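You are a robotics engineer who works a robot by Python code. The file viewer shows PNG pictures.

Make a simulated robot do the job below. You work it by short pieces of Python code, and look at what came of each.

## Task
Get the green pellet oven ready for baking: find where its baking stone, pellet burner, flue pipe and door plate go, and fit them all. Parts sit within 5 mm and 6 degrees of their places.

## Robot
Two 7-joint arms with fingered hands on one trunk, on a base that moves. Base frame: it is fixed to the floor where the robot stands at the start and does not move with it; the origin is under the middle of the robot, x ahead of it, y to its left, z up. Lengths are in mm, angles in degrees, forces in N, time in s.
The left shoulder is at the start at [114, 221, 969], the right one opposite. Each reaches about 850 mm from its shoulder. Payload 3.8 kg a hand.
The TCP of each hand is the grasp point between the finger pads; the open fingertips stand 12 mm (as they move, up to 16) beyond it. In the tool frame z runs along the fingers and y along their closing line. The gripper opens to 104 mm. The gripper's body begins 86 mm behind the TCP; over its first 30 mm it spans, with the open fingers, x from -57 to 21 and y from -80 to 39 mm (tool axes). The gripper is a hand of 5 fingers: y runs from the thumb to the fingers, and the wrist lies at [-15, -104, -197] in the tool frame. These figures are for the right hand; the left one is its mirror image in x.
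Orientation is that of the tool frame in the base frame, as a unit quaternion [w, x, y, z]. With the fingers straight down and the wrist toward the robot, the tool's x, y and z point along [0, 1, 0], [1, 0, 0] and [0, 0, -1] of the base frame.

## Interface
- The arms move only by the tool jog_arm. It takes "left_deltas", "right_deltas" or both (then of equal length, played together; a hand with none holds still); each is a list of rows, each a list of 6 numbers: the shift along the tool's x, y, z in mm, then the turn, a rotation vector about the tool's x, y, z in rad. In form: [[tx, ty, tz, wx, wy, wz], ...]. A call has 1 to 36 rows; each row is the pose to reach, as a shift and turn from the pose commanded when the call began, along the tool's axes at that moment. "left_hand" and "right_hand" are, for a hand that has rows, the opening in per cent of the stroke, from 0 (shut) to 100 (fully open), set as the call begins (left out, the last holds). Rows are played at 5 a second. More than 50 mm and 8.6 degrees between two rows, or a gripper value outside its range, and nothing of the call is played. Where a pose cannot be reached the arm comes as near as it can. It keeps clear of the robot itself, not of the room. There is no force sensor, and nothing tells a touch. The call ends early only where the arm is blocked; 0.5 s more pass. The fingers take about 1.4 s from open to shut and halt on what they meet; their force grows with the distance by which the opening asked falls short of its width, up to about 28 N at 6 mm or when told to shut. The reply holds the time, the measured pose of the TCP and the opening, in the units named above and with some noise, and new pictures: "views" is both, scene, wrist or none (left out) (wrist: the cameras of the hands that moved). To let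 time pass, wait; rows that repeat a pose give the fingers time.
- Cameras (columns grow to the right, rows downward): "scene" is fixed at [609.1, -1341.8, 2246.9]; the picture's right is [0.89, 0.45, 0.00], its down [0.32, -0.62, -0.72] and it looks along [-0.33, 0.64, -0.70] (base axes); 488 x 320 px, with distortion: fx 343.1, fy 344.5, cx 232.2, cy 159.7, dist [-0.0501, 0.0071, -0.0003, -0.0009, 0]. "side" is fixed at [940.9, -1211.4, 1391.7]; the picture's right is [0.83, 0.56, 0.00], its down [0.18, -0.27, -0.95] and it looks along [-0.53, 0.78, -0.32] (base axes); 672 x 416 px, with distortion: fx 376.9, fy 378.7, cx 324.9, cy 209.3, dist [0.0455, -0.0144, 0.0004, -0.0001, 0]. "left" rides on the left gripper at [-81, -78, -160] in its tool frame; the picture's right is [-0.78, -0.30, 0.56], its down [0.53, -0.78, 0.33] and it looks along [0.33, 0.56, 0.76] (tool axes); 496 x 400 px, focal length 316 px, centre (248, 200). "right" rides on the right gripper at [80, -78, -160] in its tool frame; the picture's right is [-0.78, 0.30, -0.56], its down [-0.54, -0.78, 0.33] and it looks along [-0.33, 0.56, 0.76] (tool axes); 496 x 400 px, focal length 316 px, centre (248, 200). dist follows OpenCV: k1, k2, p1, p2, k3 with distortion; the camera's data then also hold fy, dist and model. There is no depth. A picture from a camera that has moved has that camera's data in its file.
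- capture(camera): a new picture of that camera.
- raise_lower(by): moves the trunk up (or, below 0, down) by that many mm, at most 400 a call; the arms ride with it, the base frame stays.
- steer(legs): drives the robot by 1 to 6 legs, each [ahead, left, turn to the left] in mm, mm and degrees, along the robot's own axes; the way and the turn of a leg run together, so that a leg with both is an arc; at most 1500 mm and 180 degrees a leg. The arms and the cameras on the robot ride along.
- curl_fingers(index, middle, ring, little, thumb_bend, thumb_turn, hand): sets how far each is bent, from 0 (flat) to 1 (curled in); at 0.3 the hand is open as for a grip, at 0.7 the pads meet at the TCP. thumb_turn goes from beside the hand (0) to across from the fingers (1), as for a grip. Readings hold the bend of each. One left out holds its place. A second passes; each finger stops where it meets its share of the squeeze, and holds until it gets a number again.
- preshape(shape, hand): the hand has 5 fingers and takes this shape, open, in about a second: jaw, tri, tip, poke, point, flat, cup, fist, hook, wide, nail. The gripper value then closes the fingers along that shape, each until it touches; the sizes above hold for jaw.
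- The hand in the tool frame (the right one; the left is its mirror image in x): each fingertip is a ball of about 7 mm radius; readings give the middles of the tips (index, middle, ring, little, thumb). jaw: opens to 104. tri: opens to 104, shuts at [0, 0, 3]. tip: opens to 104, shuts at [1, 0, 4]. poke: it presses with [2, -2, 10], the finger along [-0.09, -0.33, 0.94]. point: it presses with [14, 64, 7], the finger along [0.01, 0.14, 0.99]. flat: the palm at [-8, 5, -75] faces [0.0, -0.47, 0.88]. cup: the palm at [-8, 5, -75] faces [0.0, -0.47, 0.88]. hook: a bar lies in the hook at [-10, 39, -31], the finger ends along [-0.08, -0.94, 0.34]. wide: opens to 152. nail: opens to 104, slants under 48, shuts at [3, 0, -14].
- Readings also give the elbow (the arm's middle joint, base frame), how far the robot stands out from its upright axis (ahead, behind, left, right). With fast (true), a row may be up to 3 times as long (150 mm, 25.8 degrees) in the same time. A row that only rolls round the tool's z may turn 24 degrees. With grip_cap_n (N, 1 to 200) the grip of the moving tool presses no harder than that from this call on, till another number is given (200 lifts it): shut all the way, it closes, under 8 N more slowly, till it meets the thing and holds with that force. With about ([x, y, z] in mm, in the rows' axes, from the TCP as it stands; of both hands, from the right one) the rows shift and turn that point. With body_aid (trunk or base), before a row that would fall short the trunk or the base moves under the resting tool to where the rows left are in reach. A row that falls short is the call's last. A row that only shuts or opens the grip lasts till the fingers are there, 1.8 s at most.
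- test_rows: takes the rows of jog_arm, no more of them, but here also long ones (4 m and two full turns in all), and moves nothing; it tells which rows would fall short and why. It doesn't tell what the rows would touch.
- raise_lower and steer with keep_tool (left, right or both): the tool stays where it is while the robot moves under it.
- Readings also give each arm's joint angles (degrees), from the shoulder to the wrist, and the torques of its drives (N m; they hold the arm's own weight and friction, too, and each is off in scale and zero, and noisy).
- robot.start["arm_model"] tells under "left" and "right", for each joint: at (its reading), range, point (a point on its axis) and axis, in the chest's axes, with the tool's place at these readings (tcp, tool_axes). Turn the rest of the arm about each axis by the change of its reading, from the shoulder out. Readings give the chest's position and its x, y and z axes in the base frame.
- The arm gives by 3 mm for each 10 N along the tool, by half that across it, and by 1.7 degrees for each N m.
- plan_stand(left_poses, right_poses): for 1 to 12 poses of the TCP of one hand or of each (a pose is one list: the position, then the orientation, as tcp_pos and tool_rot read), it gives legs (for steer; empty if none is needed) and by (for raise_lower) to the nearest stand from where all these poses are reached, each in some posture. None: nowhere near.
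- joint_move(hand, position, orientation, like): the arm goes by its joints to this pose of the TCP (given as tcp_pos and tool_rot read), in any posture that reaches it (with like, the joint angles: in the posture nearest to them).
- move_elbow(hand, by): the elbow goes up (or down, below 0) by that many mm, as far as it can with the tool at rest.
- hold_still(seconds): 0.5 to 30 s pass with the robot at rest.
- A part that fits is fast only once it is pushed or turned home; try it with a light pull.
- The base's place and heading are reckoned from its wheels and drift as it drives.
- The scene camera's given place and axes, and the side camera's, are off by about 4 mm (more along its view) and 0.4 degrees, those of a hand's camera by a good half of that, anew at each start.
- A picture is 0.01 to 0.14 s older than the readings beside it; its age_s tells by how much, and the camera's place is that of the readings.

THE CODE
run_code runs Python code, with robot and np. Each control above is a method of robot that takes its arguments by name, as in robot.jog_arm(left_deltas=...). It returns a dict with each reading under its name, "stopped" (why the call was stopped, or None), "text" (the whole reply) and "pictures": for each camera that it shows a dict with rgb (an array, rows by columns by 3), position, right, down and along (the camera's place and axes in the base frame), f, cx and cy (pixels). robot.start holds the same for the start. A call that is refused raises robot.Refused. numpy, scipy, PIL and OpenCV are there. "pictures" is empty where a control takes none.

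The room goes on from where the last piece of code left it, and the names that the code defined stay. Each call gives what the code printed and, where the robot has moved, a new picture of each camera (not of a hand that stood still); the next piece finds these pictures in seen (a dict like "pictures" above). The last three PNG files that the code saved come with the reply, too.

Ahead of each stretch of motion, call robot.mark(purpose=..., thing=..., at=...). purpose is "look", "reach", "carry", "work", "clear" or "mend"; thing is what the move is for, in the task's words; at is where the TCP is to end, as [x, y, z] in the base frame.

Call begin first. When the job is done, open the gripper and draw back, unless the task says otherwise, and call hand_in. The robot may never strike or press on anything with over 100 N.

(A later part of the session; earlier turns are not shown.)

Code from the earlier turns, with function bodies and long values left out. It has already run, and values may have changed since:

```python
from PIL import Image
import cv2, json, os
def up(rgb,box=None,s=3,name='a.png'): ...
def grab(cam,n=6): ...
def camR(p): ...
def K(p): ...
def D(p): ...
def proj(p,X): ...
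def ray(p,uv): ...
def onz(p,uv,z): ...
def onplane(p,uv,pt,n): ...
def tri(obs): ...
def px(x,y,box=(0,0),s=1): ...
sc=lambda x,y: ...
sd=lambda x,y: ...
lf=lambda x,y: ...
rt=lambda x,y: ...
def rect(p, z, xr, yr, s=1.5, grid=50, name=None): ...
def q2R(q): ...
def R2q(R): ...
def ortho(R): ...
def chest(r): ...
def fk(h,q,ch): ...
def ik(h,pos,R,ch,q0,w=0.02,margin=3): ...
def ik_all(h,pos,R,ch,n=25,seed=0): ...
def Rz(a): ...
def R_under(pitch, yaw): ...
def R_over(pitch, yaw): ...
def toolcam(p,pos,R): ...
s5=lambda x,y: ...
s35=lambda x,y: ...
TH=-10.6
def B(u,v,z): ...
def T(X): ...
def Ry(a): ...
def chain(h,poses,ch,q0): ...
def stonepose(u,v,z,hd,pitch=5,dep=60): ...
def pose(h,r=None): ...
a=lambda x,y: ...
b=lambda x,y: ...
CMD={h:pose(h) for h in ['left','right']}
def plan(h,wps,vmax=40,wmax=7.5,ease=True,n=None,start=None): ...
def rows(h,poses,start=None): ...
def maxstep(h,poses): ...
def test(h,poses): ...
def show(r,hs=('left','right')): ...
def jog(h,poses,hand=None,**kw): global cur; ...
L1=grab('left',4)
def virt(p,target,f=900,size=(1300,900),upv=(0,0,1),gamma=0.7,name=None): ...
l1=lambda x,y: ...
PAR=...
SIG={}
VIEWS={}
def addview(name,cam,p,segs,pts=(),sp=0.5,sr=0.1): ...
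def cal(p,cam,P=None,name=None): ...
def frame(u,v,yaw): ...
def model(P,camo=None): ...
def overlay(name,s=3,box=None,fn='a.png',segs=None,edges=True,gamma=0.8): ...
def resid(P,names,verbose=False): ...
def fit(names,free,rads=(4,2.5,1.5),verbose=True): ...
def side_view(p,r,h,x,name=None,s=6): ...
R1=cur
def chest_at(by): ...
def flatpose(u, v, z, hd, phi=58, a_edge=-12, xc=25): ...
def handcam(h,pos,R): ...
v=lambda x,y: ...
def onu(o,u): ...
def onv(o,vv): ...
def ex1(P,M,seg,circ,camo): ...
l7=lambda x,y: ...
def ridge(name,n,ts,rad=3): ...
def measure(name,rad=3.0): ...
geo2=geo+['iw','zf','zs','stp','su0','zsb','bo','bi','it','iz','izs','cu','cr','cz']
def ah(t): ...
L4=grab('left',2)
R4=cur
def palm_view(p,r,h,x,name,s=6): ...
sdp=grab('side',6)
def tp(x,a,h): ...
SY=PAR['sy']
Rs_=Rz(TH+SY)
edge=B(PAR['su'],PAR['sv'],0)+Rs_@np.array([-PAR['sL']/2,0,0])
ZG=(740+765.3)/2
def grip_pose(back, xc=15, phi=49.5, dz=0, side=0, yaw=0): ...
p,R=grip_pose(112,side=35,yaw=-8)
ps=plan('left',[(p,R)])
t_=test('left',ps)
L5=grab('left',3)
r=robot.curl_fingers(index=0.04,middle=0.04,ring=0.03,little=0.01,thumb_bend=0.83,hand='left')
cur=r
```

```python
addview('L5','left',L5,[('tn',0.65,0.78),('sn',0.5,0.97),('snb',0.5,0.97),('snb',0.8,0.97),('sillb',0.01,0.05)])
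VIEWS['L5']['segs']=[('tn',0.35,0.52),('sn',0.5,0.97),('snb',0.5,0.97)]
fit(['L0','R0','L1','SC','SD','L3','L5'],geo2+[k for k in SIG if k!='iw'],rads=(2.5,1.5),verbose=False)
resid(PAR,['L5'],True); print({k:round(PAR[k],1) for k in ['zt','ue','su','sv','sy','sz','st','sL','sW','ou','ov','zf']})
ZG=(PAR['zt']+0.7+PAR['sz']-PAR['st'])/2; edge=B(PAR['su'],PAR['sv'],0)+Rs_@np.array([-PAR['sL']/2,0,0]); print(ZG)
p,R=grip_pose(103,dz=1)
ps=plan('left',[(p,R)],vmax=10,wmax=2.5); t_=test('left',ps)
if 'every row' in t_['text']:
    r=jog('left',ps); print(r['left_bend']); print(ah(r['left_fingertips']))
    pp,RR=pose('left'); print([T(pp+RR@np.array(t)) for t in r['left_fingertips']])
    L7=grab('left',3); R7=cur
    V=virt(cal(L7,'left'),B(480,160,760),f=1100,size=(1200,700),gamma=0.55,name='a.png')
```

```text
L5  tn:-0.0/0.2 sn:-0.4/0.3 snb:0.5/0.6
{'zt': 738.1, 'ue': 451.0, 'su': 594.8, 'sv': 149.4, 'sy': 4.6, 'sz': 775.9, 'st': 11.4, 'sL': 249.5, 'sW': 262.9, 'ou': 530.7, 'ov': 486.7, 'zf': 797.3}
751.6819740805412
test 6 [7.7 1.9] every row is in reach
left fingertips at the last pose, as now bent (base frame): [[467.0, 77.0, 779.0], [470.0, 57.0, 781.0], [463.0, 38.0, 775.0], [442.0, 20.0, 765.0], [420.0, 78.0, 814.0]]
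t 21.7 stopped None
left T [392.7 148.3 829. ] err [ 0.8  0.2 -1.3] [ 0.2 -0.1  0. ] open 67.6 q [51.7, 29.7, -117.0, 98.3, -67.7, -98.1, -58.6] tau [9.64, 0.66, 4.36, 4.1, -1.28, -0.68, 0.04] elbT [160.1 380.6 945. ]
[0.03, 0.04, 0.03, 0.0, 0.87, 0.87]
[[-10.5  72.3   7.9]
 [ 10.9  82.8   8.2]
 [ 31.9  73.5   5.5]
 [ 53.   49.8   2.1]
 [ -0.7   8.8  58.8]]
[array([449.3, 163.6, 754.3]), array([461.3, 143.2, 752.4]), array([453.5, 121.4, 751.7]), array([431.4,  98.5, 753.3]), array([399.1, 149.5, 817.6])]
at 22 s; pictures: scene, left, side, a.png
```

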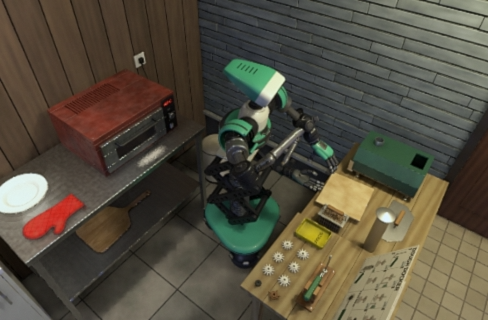

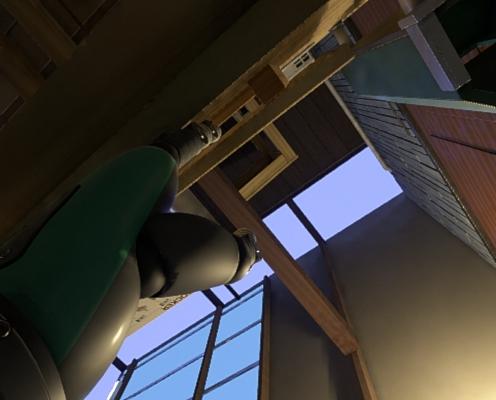

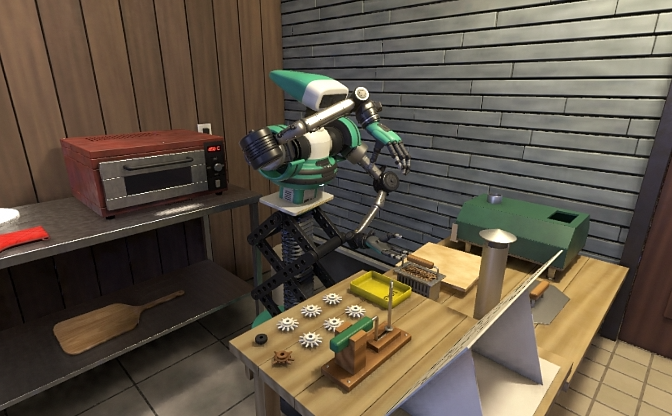

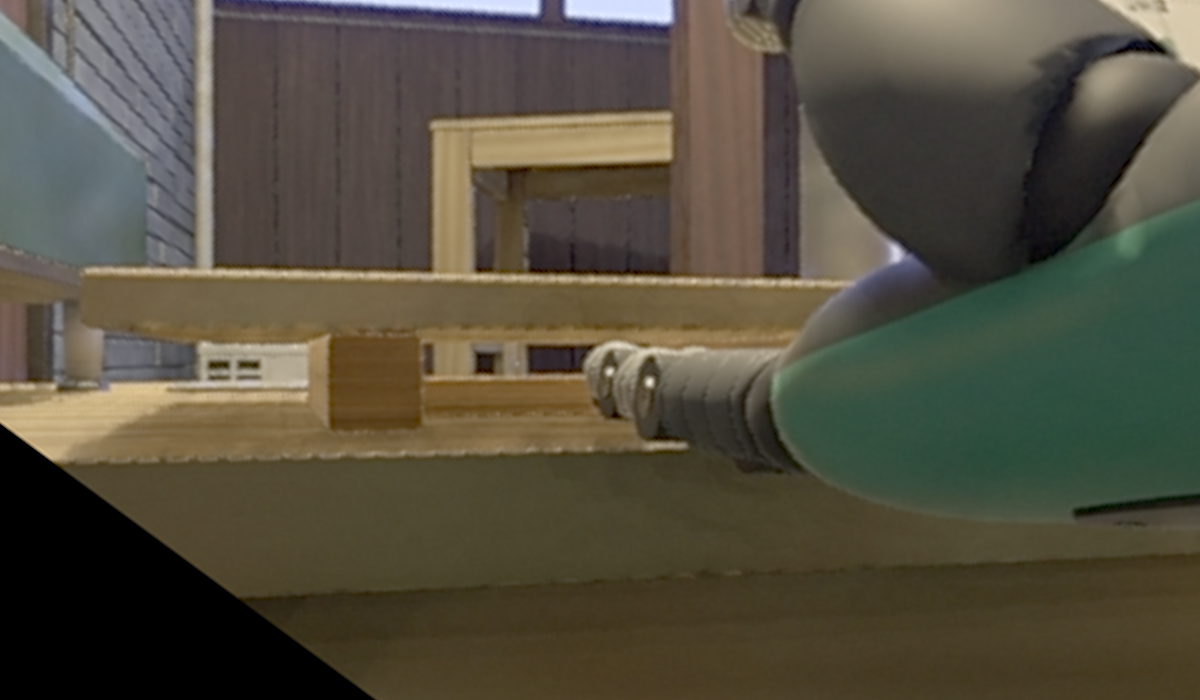

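```python
v=lambda x,y:(V,np.array([x,y],float))
print('cam',T(V['position']),'knuckle',onu(v(765,473),372),onu(v(765,473),380),'back',onu(v(1000,520),325),'palm top',onu(v(800,335),362),onu(v(830,295),345),'table',onu(v(500,455),451),'stone under',onu(v(500,328),466))
p,R=grip_pose(0,dz=1.0)
ps=plan('left',[(p,R)],vmax=14); t_=test('left',ps)
if 'every row' in t_['text']:
    r=jog('left',ps); print(r['left_bend']); print(ah(r['left_fingertips']))
    pp,RR=pose('left'); print([T(pp+RR@np.array(t)) for t in r['left_fingertips']])
    L8=grab('left',3); R8=cur
    V=virt(cal(L8,'left'),B(480,160,760),f=700,size=(1200,700),gamma=0.55,name='a.png')
    addview('tmp','right',grab('right',2),['sn','sf','sr']); overlay('tmp',2,fn='b.png')
    addview('tmp2','side',grab('side',4),['sn','sf','sr','sl']); overlay('tmp2',9,(360,215,490,305),fn='c.png')
```

```text
cam [225.1 214.4 758.9] knuckle [372.  159.2 742.2] [380.  156.2 741.3] back [325.  151.9 742.2] palm top [362.  158.1 761.5] [345.  161.3 765.8] table [451.  187.2 738.2] stone under [466.  185.5 764.8]
test 10 [12.6  0. ] every row is in reach
left fingertips at the last pose, as now bent (base frame): [[574.0, 68.0, 756.0], [582.0, 45.0, 755.0], [570.0, 25.0, 754.0], [545.0, 7.0, 755.0], [522.0, 62.0, 819.0]]
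t 24.2 stopped None
left T [495.4 157.8 832.4] err [0.8 1.5 2.1] [ 0.  -0.2 -0.2] open 68.4 q [56.8, 25.1, -111.3, 85.2, -61.1, -86.3, -52.2] tau [10.95, 0.11, 4.62, 1.67, -0.16, -0.46, 0.01] elbT [187.7 359.2 954.4]
[0.04, 0.03, 0.03, 0.0, 0.94, 0.87]
[[-10.5  72.3   7.9]
 [  9.2  82.5   6.9]
 [ 31.9  73.5   5.5]
 [ 54.   50.2   0. ]
 [ -0.4   7.3  59.2]]
[array([552.2, 172.8, 757.8]), array([563.4, 153.9, 754.6]), array([556.2, 130.6, 755.2]), array([534. , 106.7, 754.8]), array([500.5, 158.6, 821.8])]
at 24 s; pictures: scene, left, side, a.png, b.png, c.png
```

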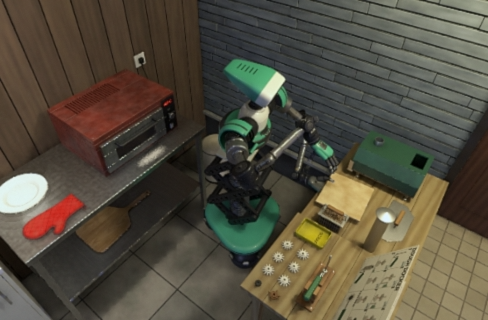

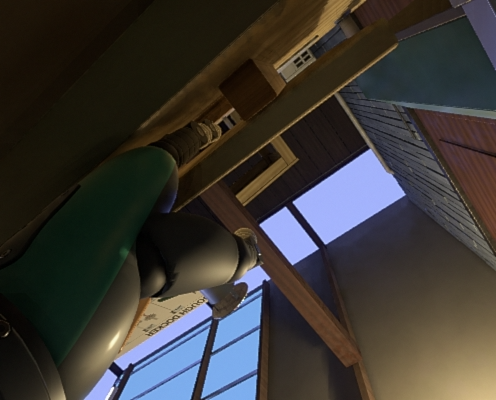

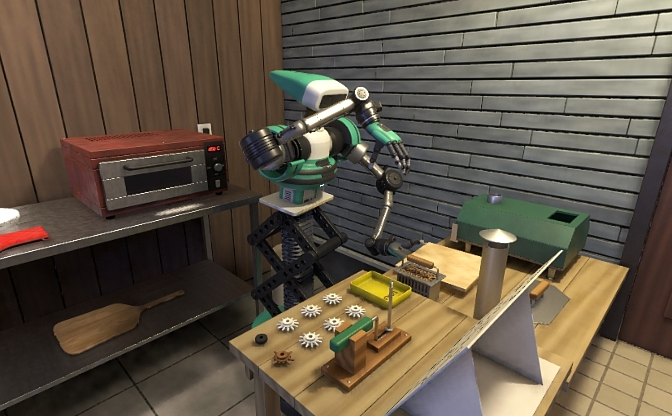

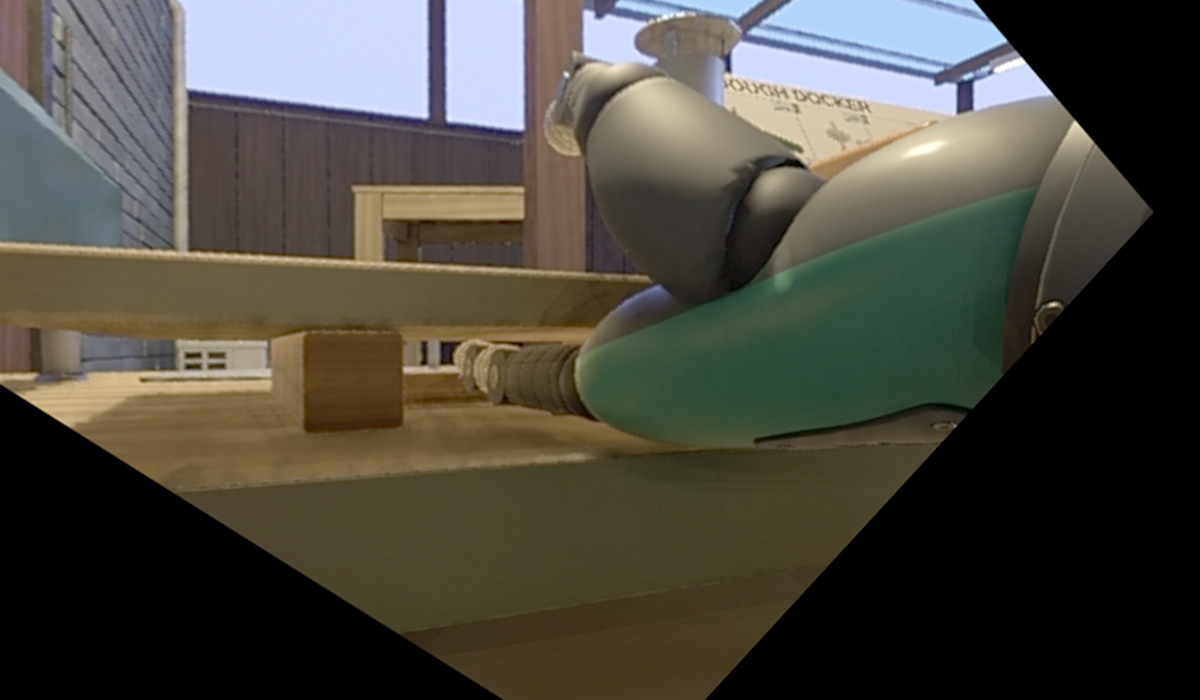

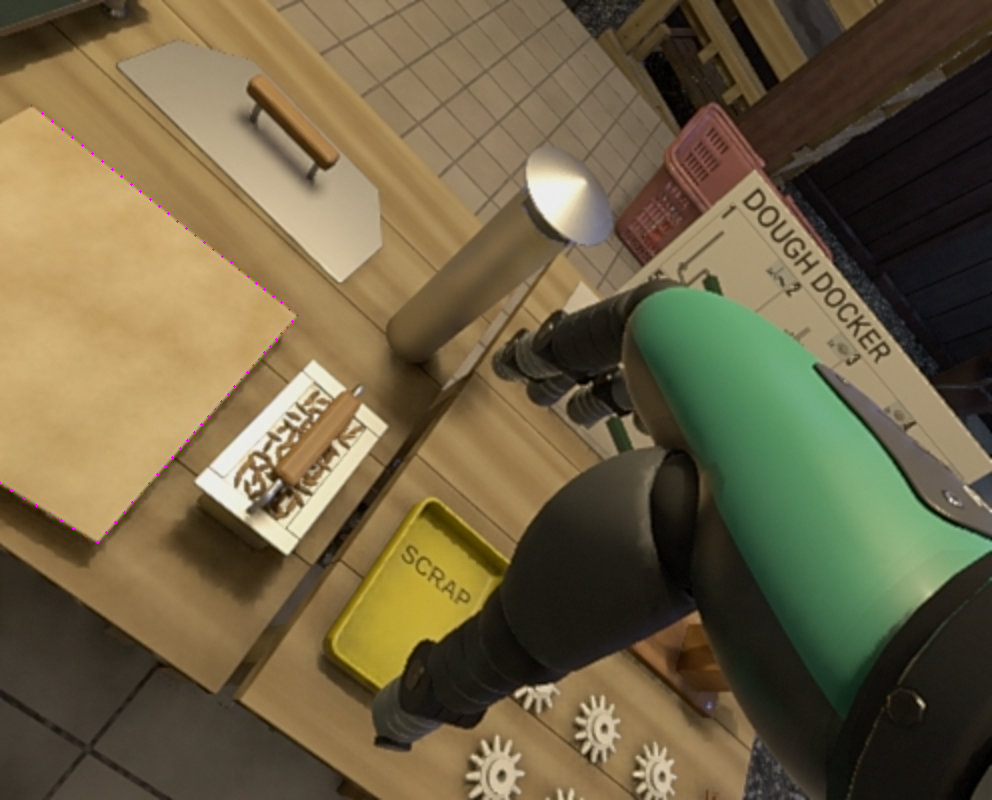

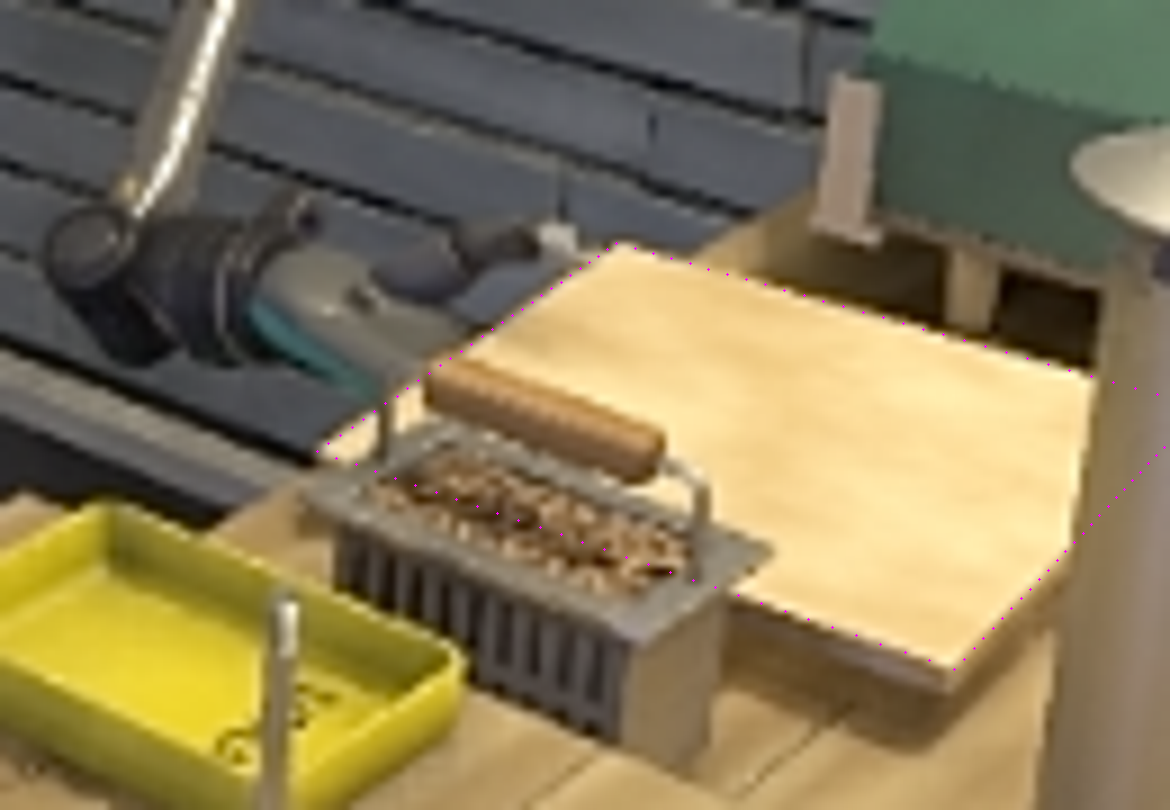

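```python
r=robot.curl_fingers(thumb_bend=1.0,hand='left'); cur=r
print(r['left_bend'],r['left_opening']); print(ah(r['left_fingertips']))
pp,RR=pose('left'); print([T(pp+RR@np.array(t)) for t in r['left_fingertips']]); show(r,['left'])
L9=grab('left',2)
V=virt(cal(L9,'left'),B(480,160,770),f=700,size=(1200,700),gamma=0.55,name='a.png')
```

```text
[0.03, 0.02, 0.03, 0.01, 1.0, 0.8] 46.2
[[-11.   72.6   7. ]
 [  9.4  83.5   6.2]
 [ 31.9  73.5   5.5]
 [ 52.7  49.7   2.4]
 [ -5.   17.3  33.1]]
[array([552.8, 171.3, 757.2]), array([564.8, 151.8, 754.1]), array([556.8, 128.6, 755.6]), array([534.4, 105.9, 757.5]), array([504.8, 161.5, 794.3])]
t 25.5 stopped None
left T [495.6 155.8 832.5] err [ 1.  -0.5  2.2] [-0.  -0.5 -0.1] open 46.2 q [56.9, 24.9, -111.2, 84.9, -61.3, -86.4, -52.2] tau [9.28, 0.35, 3.81, 1.28, 0.62, 0.22, -0.01] elbT [188.5 360.1 953.2]
at 26 s; pictures: scene, left, side, a.png
```

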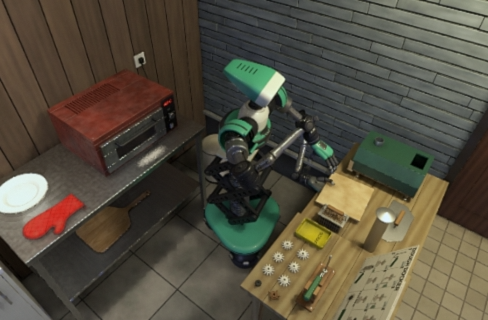

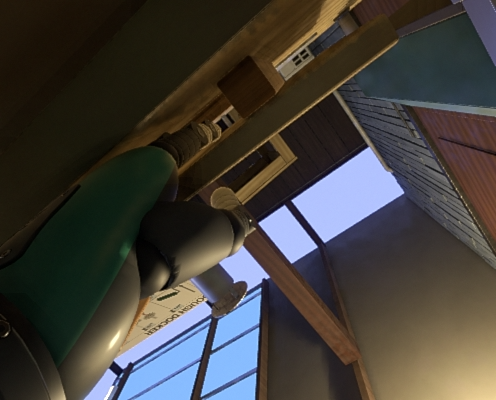

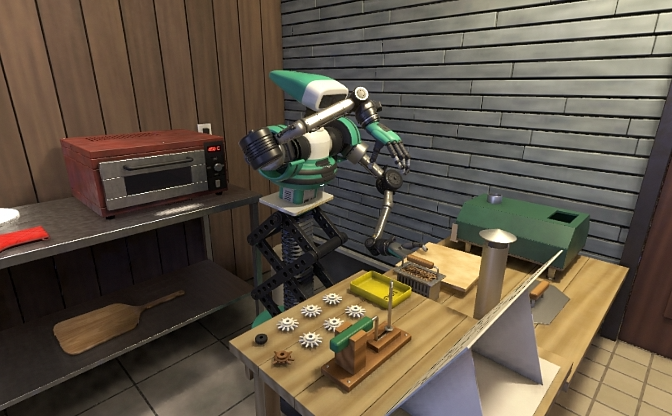

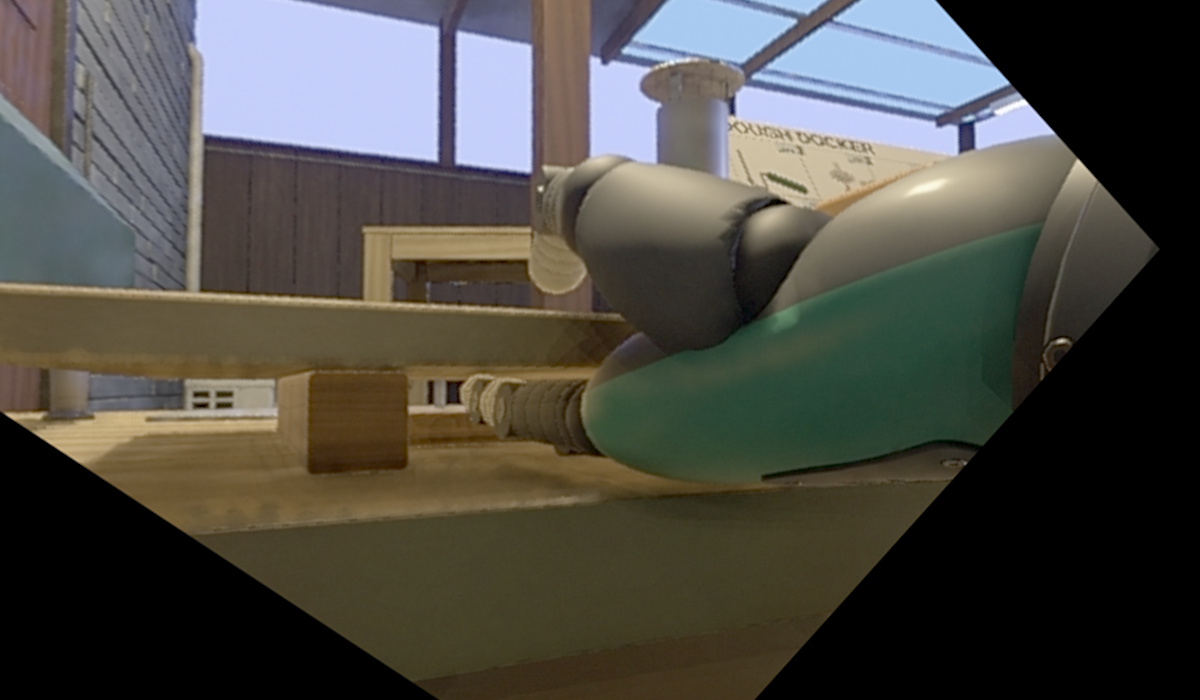

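```python
robot.mark(purpose='carry',thing='baking stone',at=list(map(float,B(470,500,860))))
r=robot.curl_fingers(index=0.22,middle=0.20,ring=0.18,little=0.15,hand='left'); cur=r
print(r['left_bend'],r['left_opening']); print(ah(r['left_fingertips']))
pp,RR=pose('left'); print([T(pp+RR@np.array(t)) for t in r['left_fingertips']]); show(r,['left'])
L9=grab('left',2)
V=virt(cal(L9,'left'),B(480,160,770),f=700,size=(1200,700),gamma=0.55,name='a.png')
addview('tmp','right',grab('right',2),['sn','sf','sr']); overlay('tmp',2,fn='b.png')
addview('tmp2','side',grab('side',4),['sn','sf','sr','sl']); overlay('tmp2',9,(360,215,490,305),fn='c.png')
```

```text
[0.11, 0.14, 0.16, 0.07, 1.0, 0.86] 50.5
[[-8.1 68.2 18.8]
 [14.2 74.2 25.5]
 [29.1 65.6 24. ]
 [49.  49.2  6.9]
 [-1.2 12.2 50.8]]
[array([552.6, 169. , 765.3]), array([561.8, 147.4, 770.3]), array([554.4, 131.8, 771. ]), array([536.2, 110.3, 758.2]), array([506.7, 158. , 809.9])]
t 26.8 stopped None
left T [499.2 156.1 830. ] err [ 4.6 -0.2 -0.3] [0.  1.4 0.3] open 50.5 q [57.1, 25.4, -110.9, 86.2, -59.5, -85.3, -53.4] tau [9.42, -0.55, 3.89, 2.85, -1.75, -1.56, 0.11] elbT [192.2 362.9 960. ]
at 27 s; pictures: scene, left, side, a.png, b.png, c.png
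```

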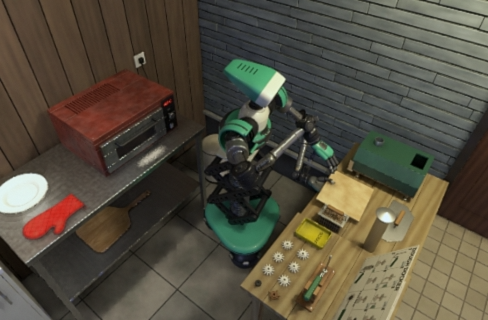

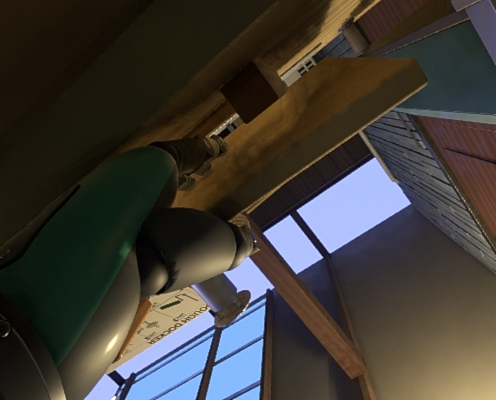

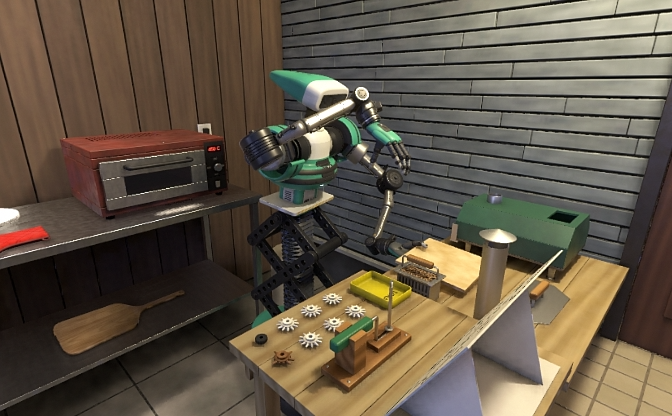

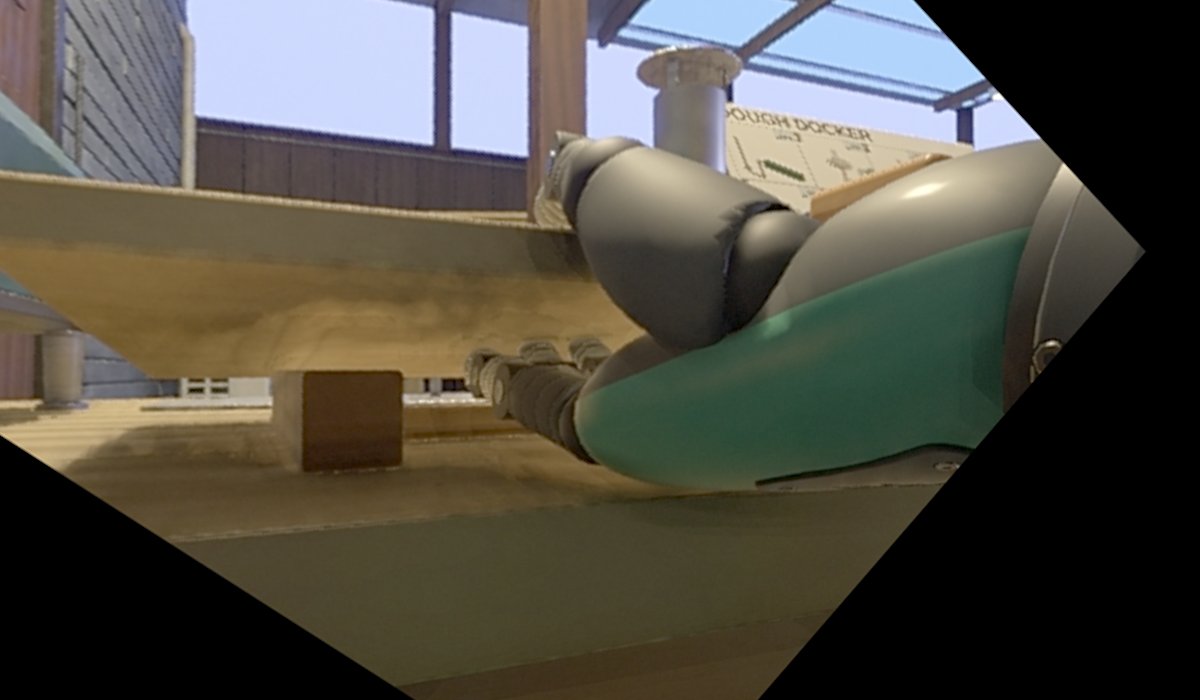

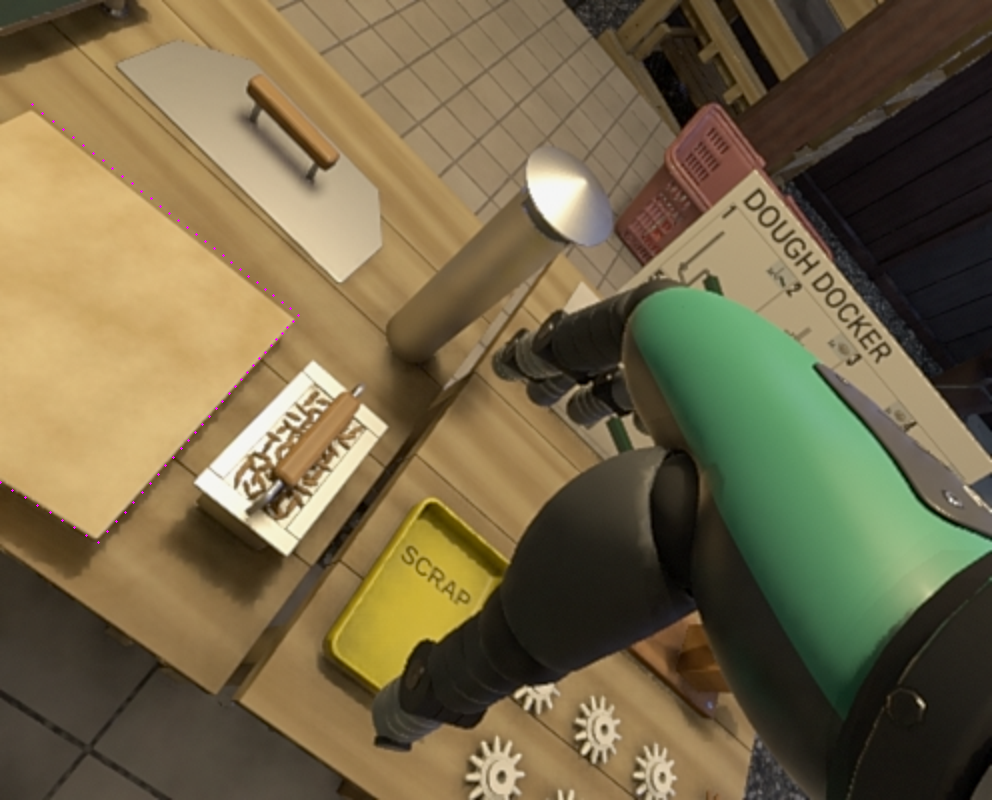

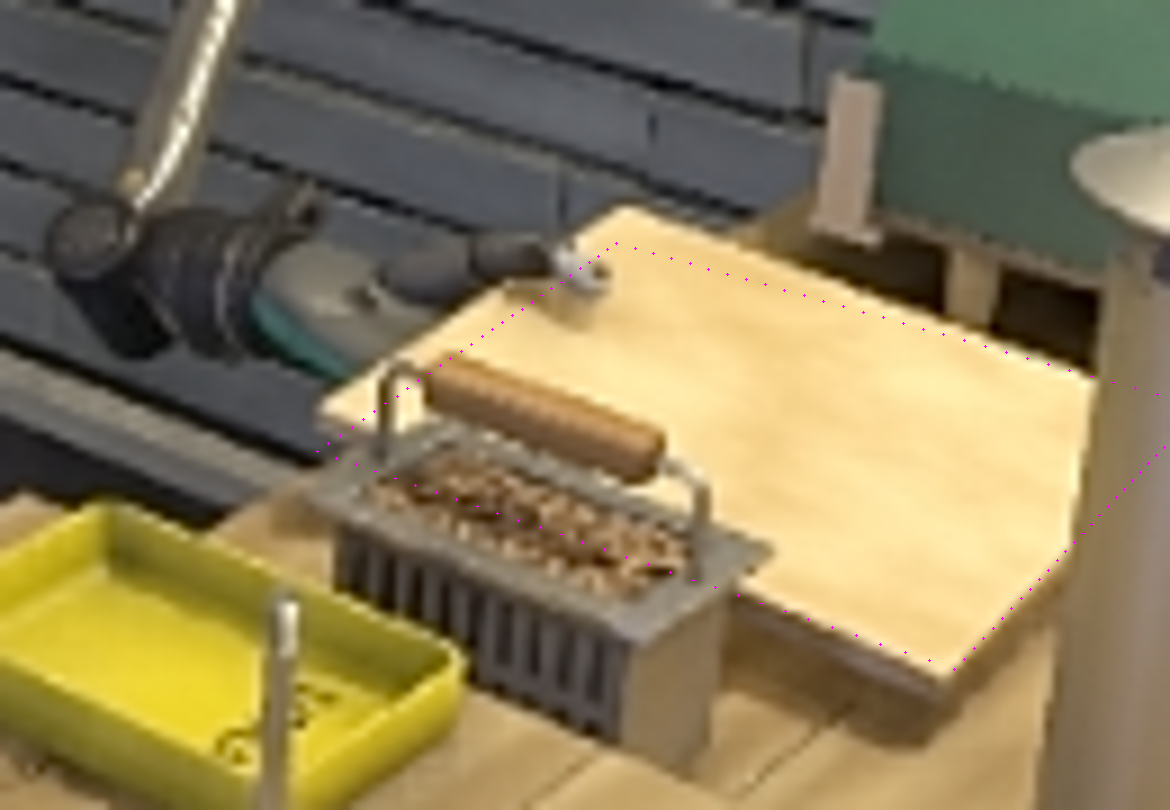

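```python
def handstate(r,h='left'):
    print(r[h+'_bend'],r[h+'_opening']); print(ah(r[h+'_fingertips']).tolist() if 0 else ah(r[h+'_fingertips']))
    pp,RR=pose(h,r); print([T(pp+RR@np.array(t)) for t in r[h+'_fingertips']]); show(r,[h])
r=robot.hold_still(seconds=1.0); cur=r; handstate(r)
L9=grab('left',2)
V=virt(cal(L9,'left'),B(480,160,770),f=700,size=(1200,700),gamma=0.55,name='a.png')
addview('tmp2','side',grab('side',4),['sn','sf','sr','sl']); overlay('tmp2',9,(360,215,490,305),fn='c.png')
```

```text
[0.11, 0.13, 0.15, 0.07, 1.0, 0.71] 41.6
[[ -8.1  68.2  18.8]
 [ 14.5  74.4  24.7]
 [ 28.7  66.1  23. ]
 [ 49.   49.2   6.9]
 [-13.8  15.   36.3]]
[array([552.5, 168.8, 765.3]), array([561.8, 146.9, 769.5]), array([554.6, 132. , 769.8]), array([536.2, 110.1, 758.2]), array([504.7, 170.3, 795.2])]
t 27.8 stopped None
left T [499.1 155.9 830. ] err [ 4.6 -0.5 -0.3] [0.  1.4 0.3] open 41.6 q [57.1, 25.5, -110.9, 86.2, -59.6, -85.3, -53.3] tau [10.25, 0.38, 3.69, 2.92, -1.51, -1.46, 0.11] elbT [190.7 362.9 957. ]
at 28 s; pictures: scene, left, side, a.png, c.png
```

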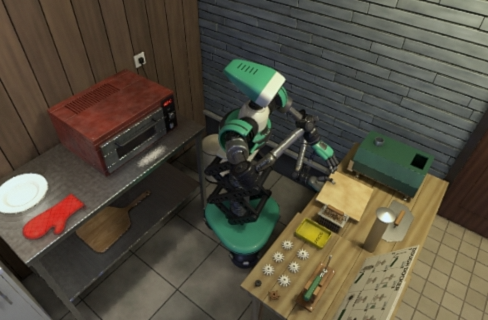

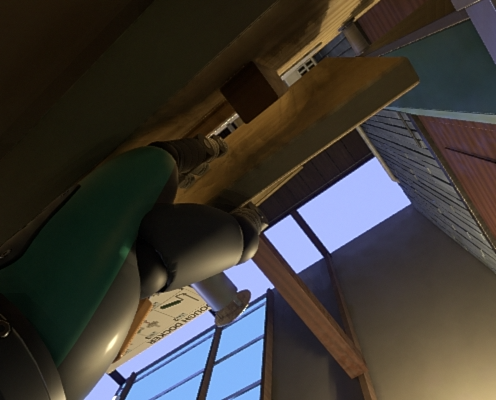

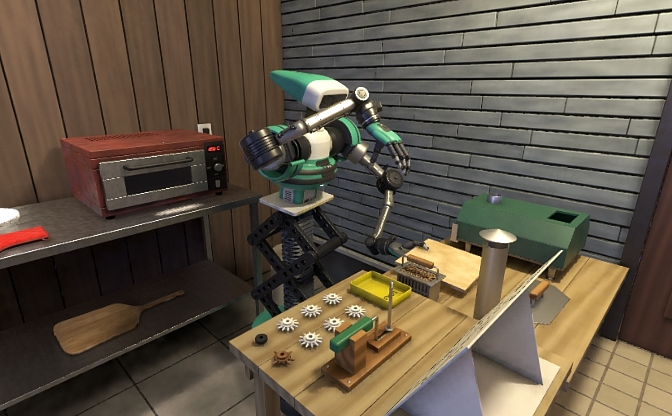

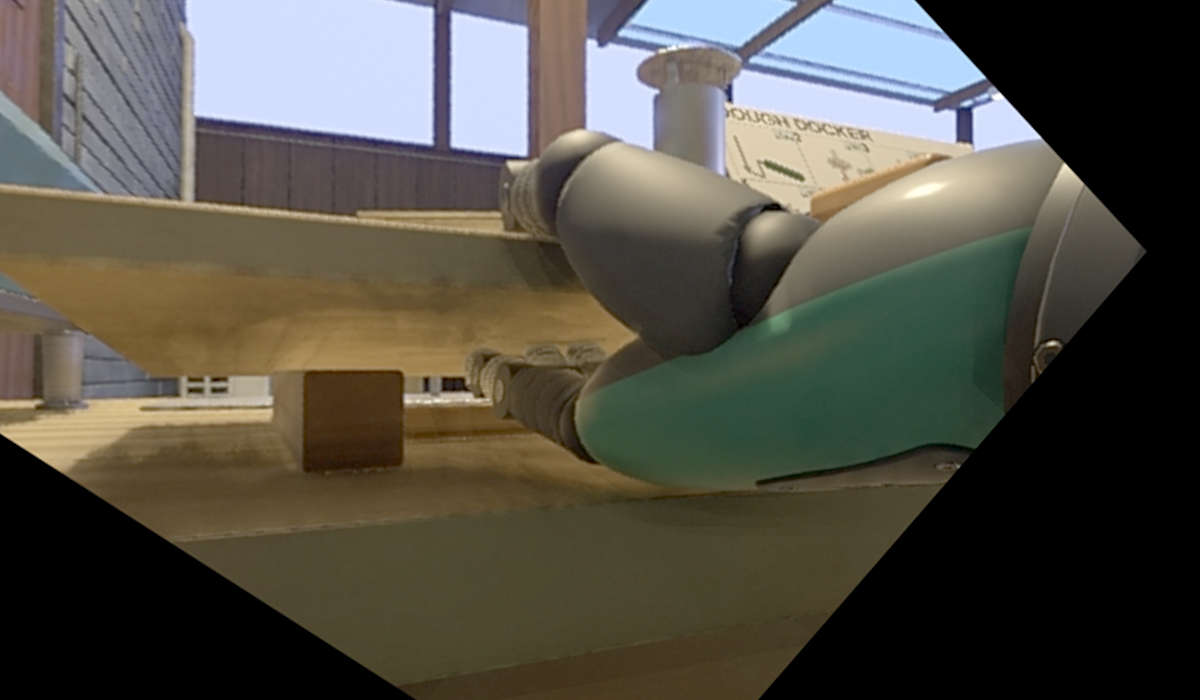

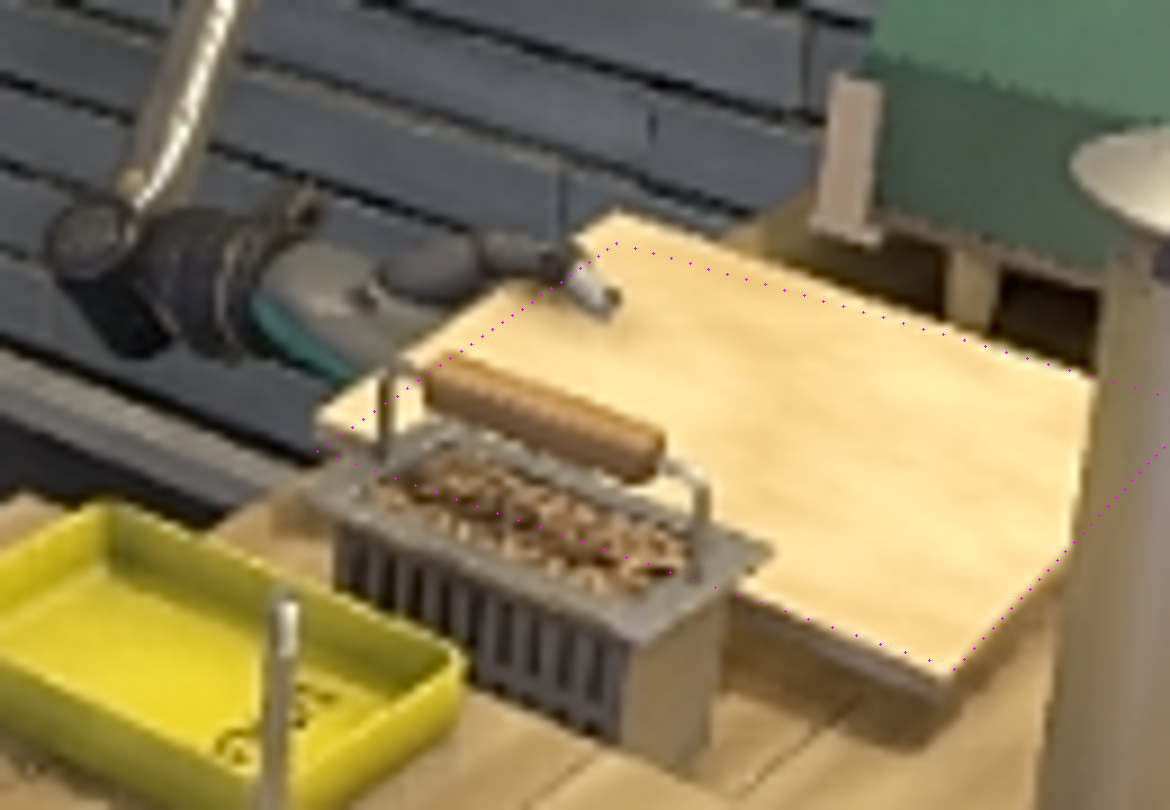

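```python
def look_stone():
    global L9,V
    L9=grab('left',2)
    V=virt(cal(L9,'left'),B(480,160,780),f=700,size=(1200,700),gamma=0.55,name='a.png')
    addview('tmp2','side',grab('side',4),['sn','sf','sr','sl']); overlay('tmp2',9,(360,205,490,305),fn='c.png')
r=robot.curl_fingers(index=0.26,middle=0.24,ring=0.22,little=0.2,thumb_bend=1.0,hand='left'); cur=r; handstate(r)
look_stone()
```

```text
[0.17, 0.17, 0.19, 0.19, 0.98, 0.76] 47.7
[[ -6.2  64.5  27.8]
 [ 11.2  71.7  28.6]
 [ 28.7  62.8  27.3]
 [ 49.9  43.7  17.5]
 [-11.5   7.2  51.6]]
[array([551.3, 166.8, 774.4]), array([559.8, 150.1, 773.4]), array([552.5, 131.9, 774.3]), array([533.4, 109. , 769.4]), array([501.4, 167.8, 811.7])]
t 28.8 stopped None
left T [499.5 156.1 829.8] err [ 4.9 -0.3 -0.5] [-0.   1.8  0.3] open 47.7 q [57.1, 25.5, -110.8, 86.4, -59.3, -85.2, -53.5] tau [10.28, 0.61, 3.77, 3.32, -1.79, -1.49, 0.09] elbT [190.7 362.9 957. ]
at 29 s; pictures: scene, left, side, a.png, c.png
```

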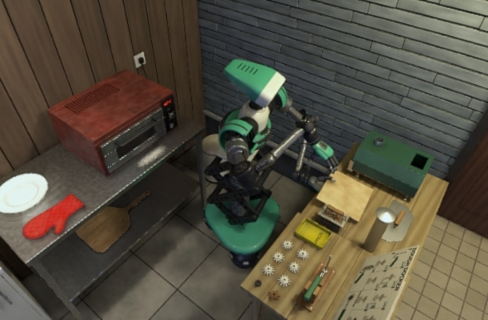

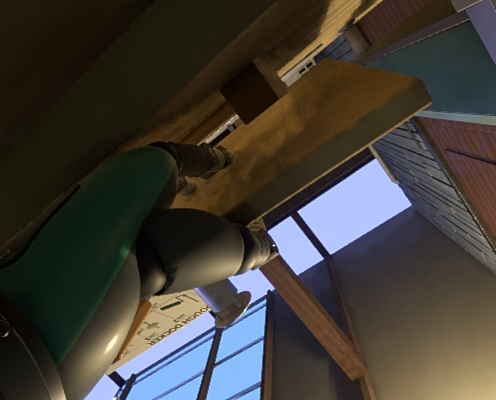

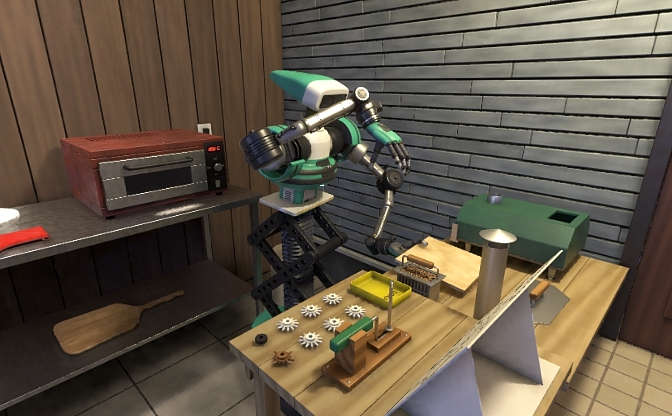

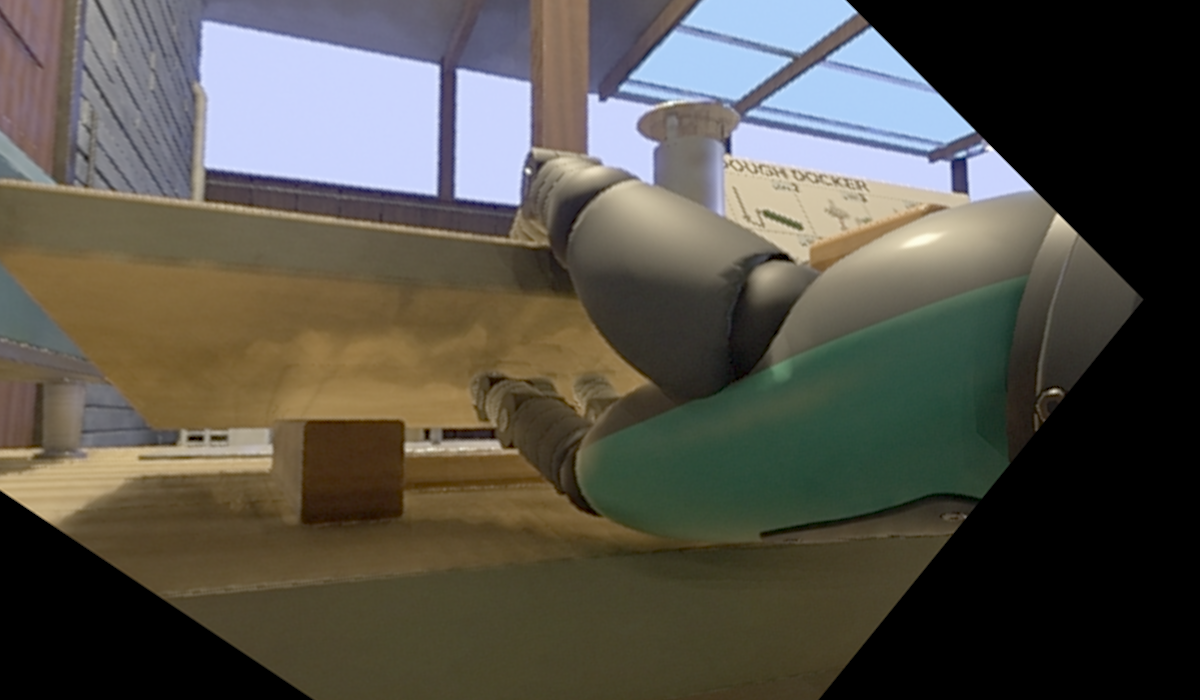

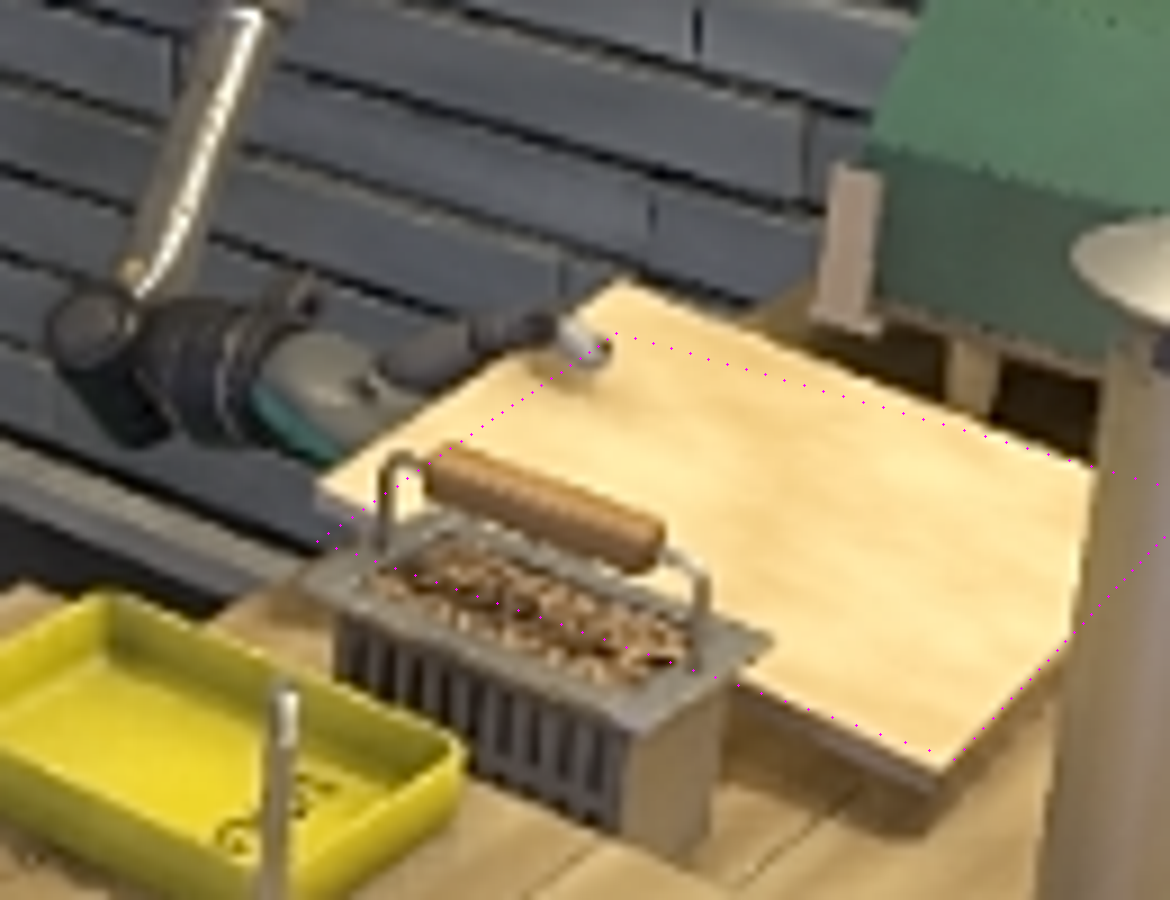

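```python
p,R=CMD['left']
ps=[(p+np.array([0,0,dz]),R) for dz in (0,1,3,6,10,14,18,21,23,25,25)]
r=jog('left',ps); handstate(r)
look_stone()
```

```text
t 31.5 stopped None
left T [497.  157.1 853.8] err [ 2.4  0.8 -1.5] [ 0.1  0.5 -0.1] open 54.7 q [58.7, 27.7, -110.2, 91.2, -60.0, -85.6, -55.9] tau [21.81, -3.63, 11.42, 4.55, -5.9, -3.76, 0.07] elbT [191.  374.  967.5]
[0.14, 0.16, 0.22, 0.19, 1.0, 0.6] 54.7
[[ -6.8  66.1  24.6]
 [  9.8  72.3  27.6]
 [ 30.6  60.7  31.4]
 [ 49.9  43.7  17.5]
 [-25.2   6.5  55.4]]
[array([550.8, 168.4, 796.1]), array([558.9, 152.4, 797.6]), array([550. , 130.8, 803.9]), array([531.9, 110. , 794.1]), array([498.4, 182.5, 839.7])]
t 31.5 stopped None
left T [497.  157.1 853.8] err [ 2.4  0.8 -1.5] [ 0.1  0.5 -0.1] open 54.7 q [58.7, 27.7, -110.2, 91.2, -60.0, -85.6, -55.9] tau [21.81, -3.63, 11.42, 4.55, -5.9, -3.76, 0.07] elbT [191.  374.  967.5]
at 32 s; pictures: scene, left, side, a.png, c.png
```

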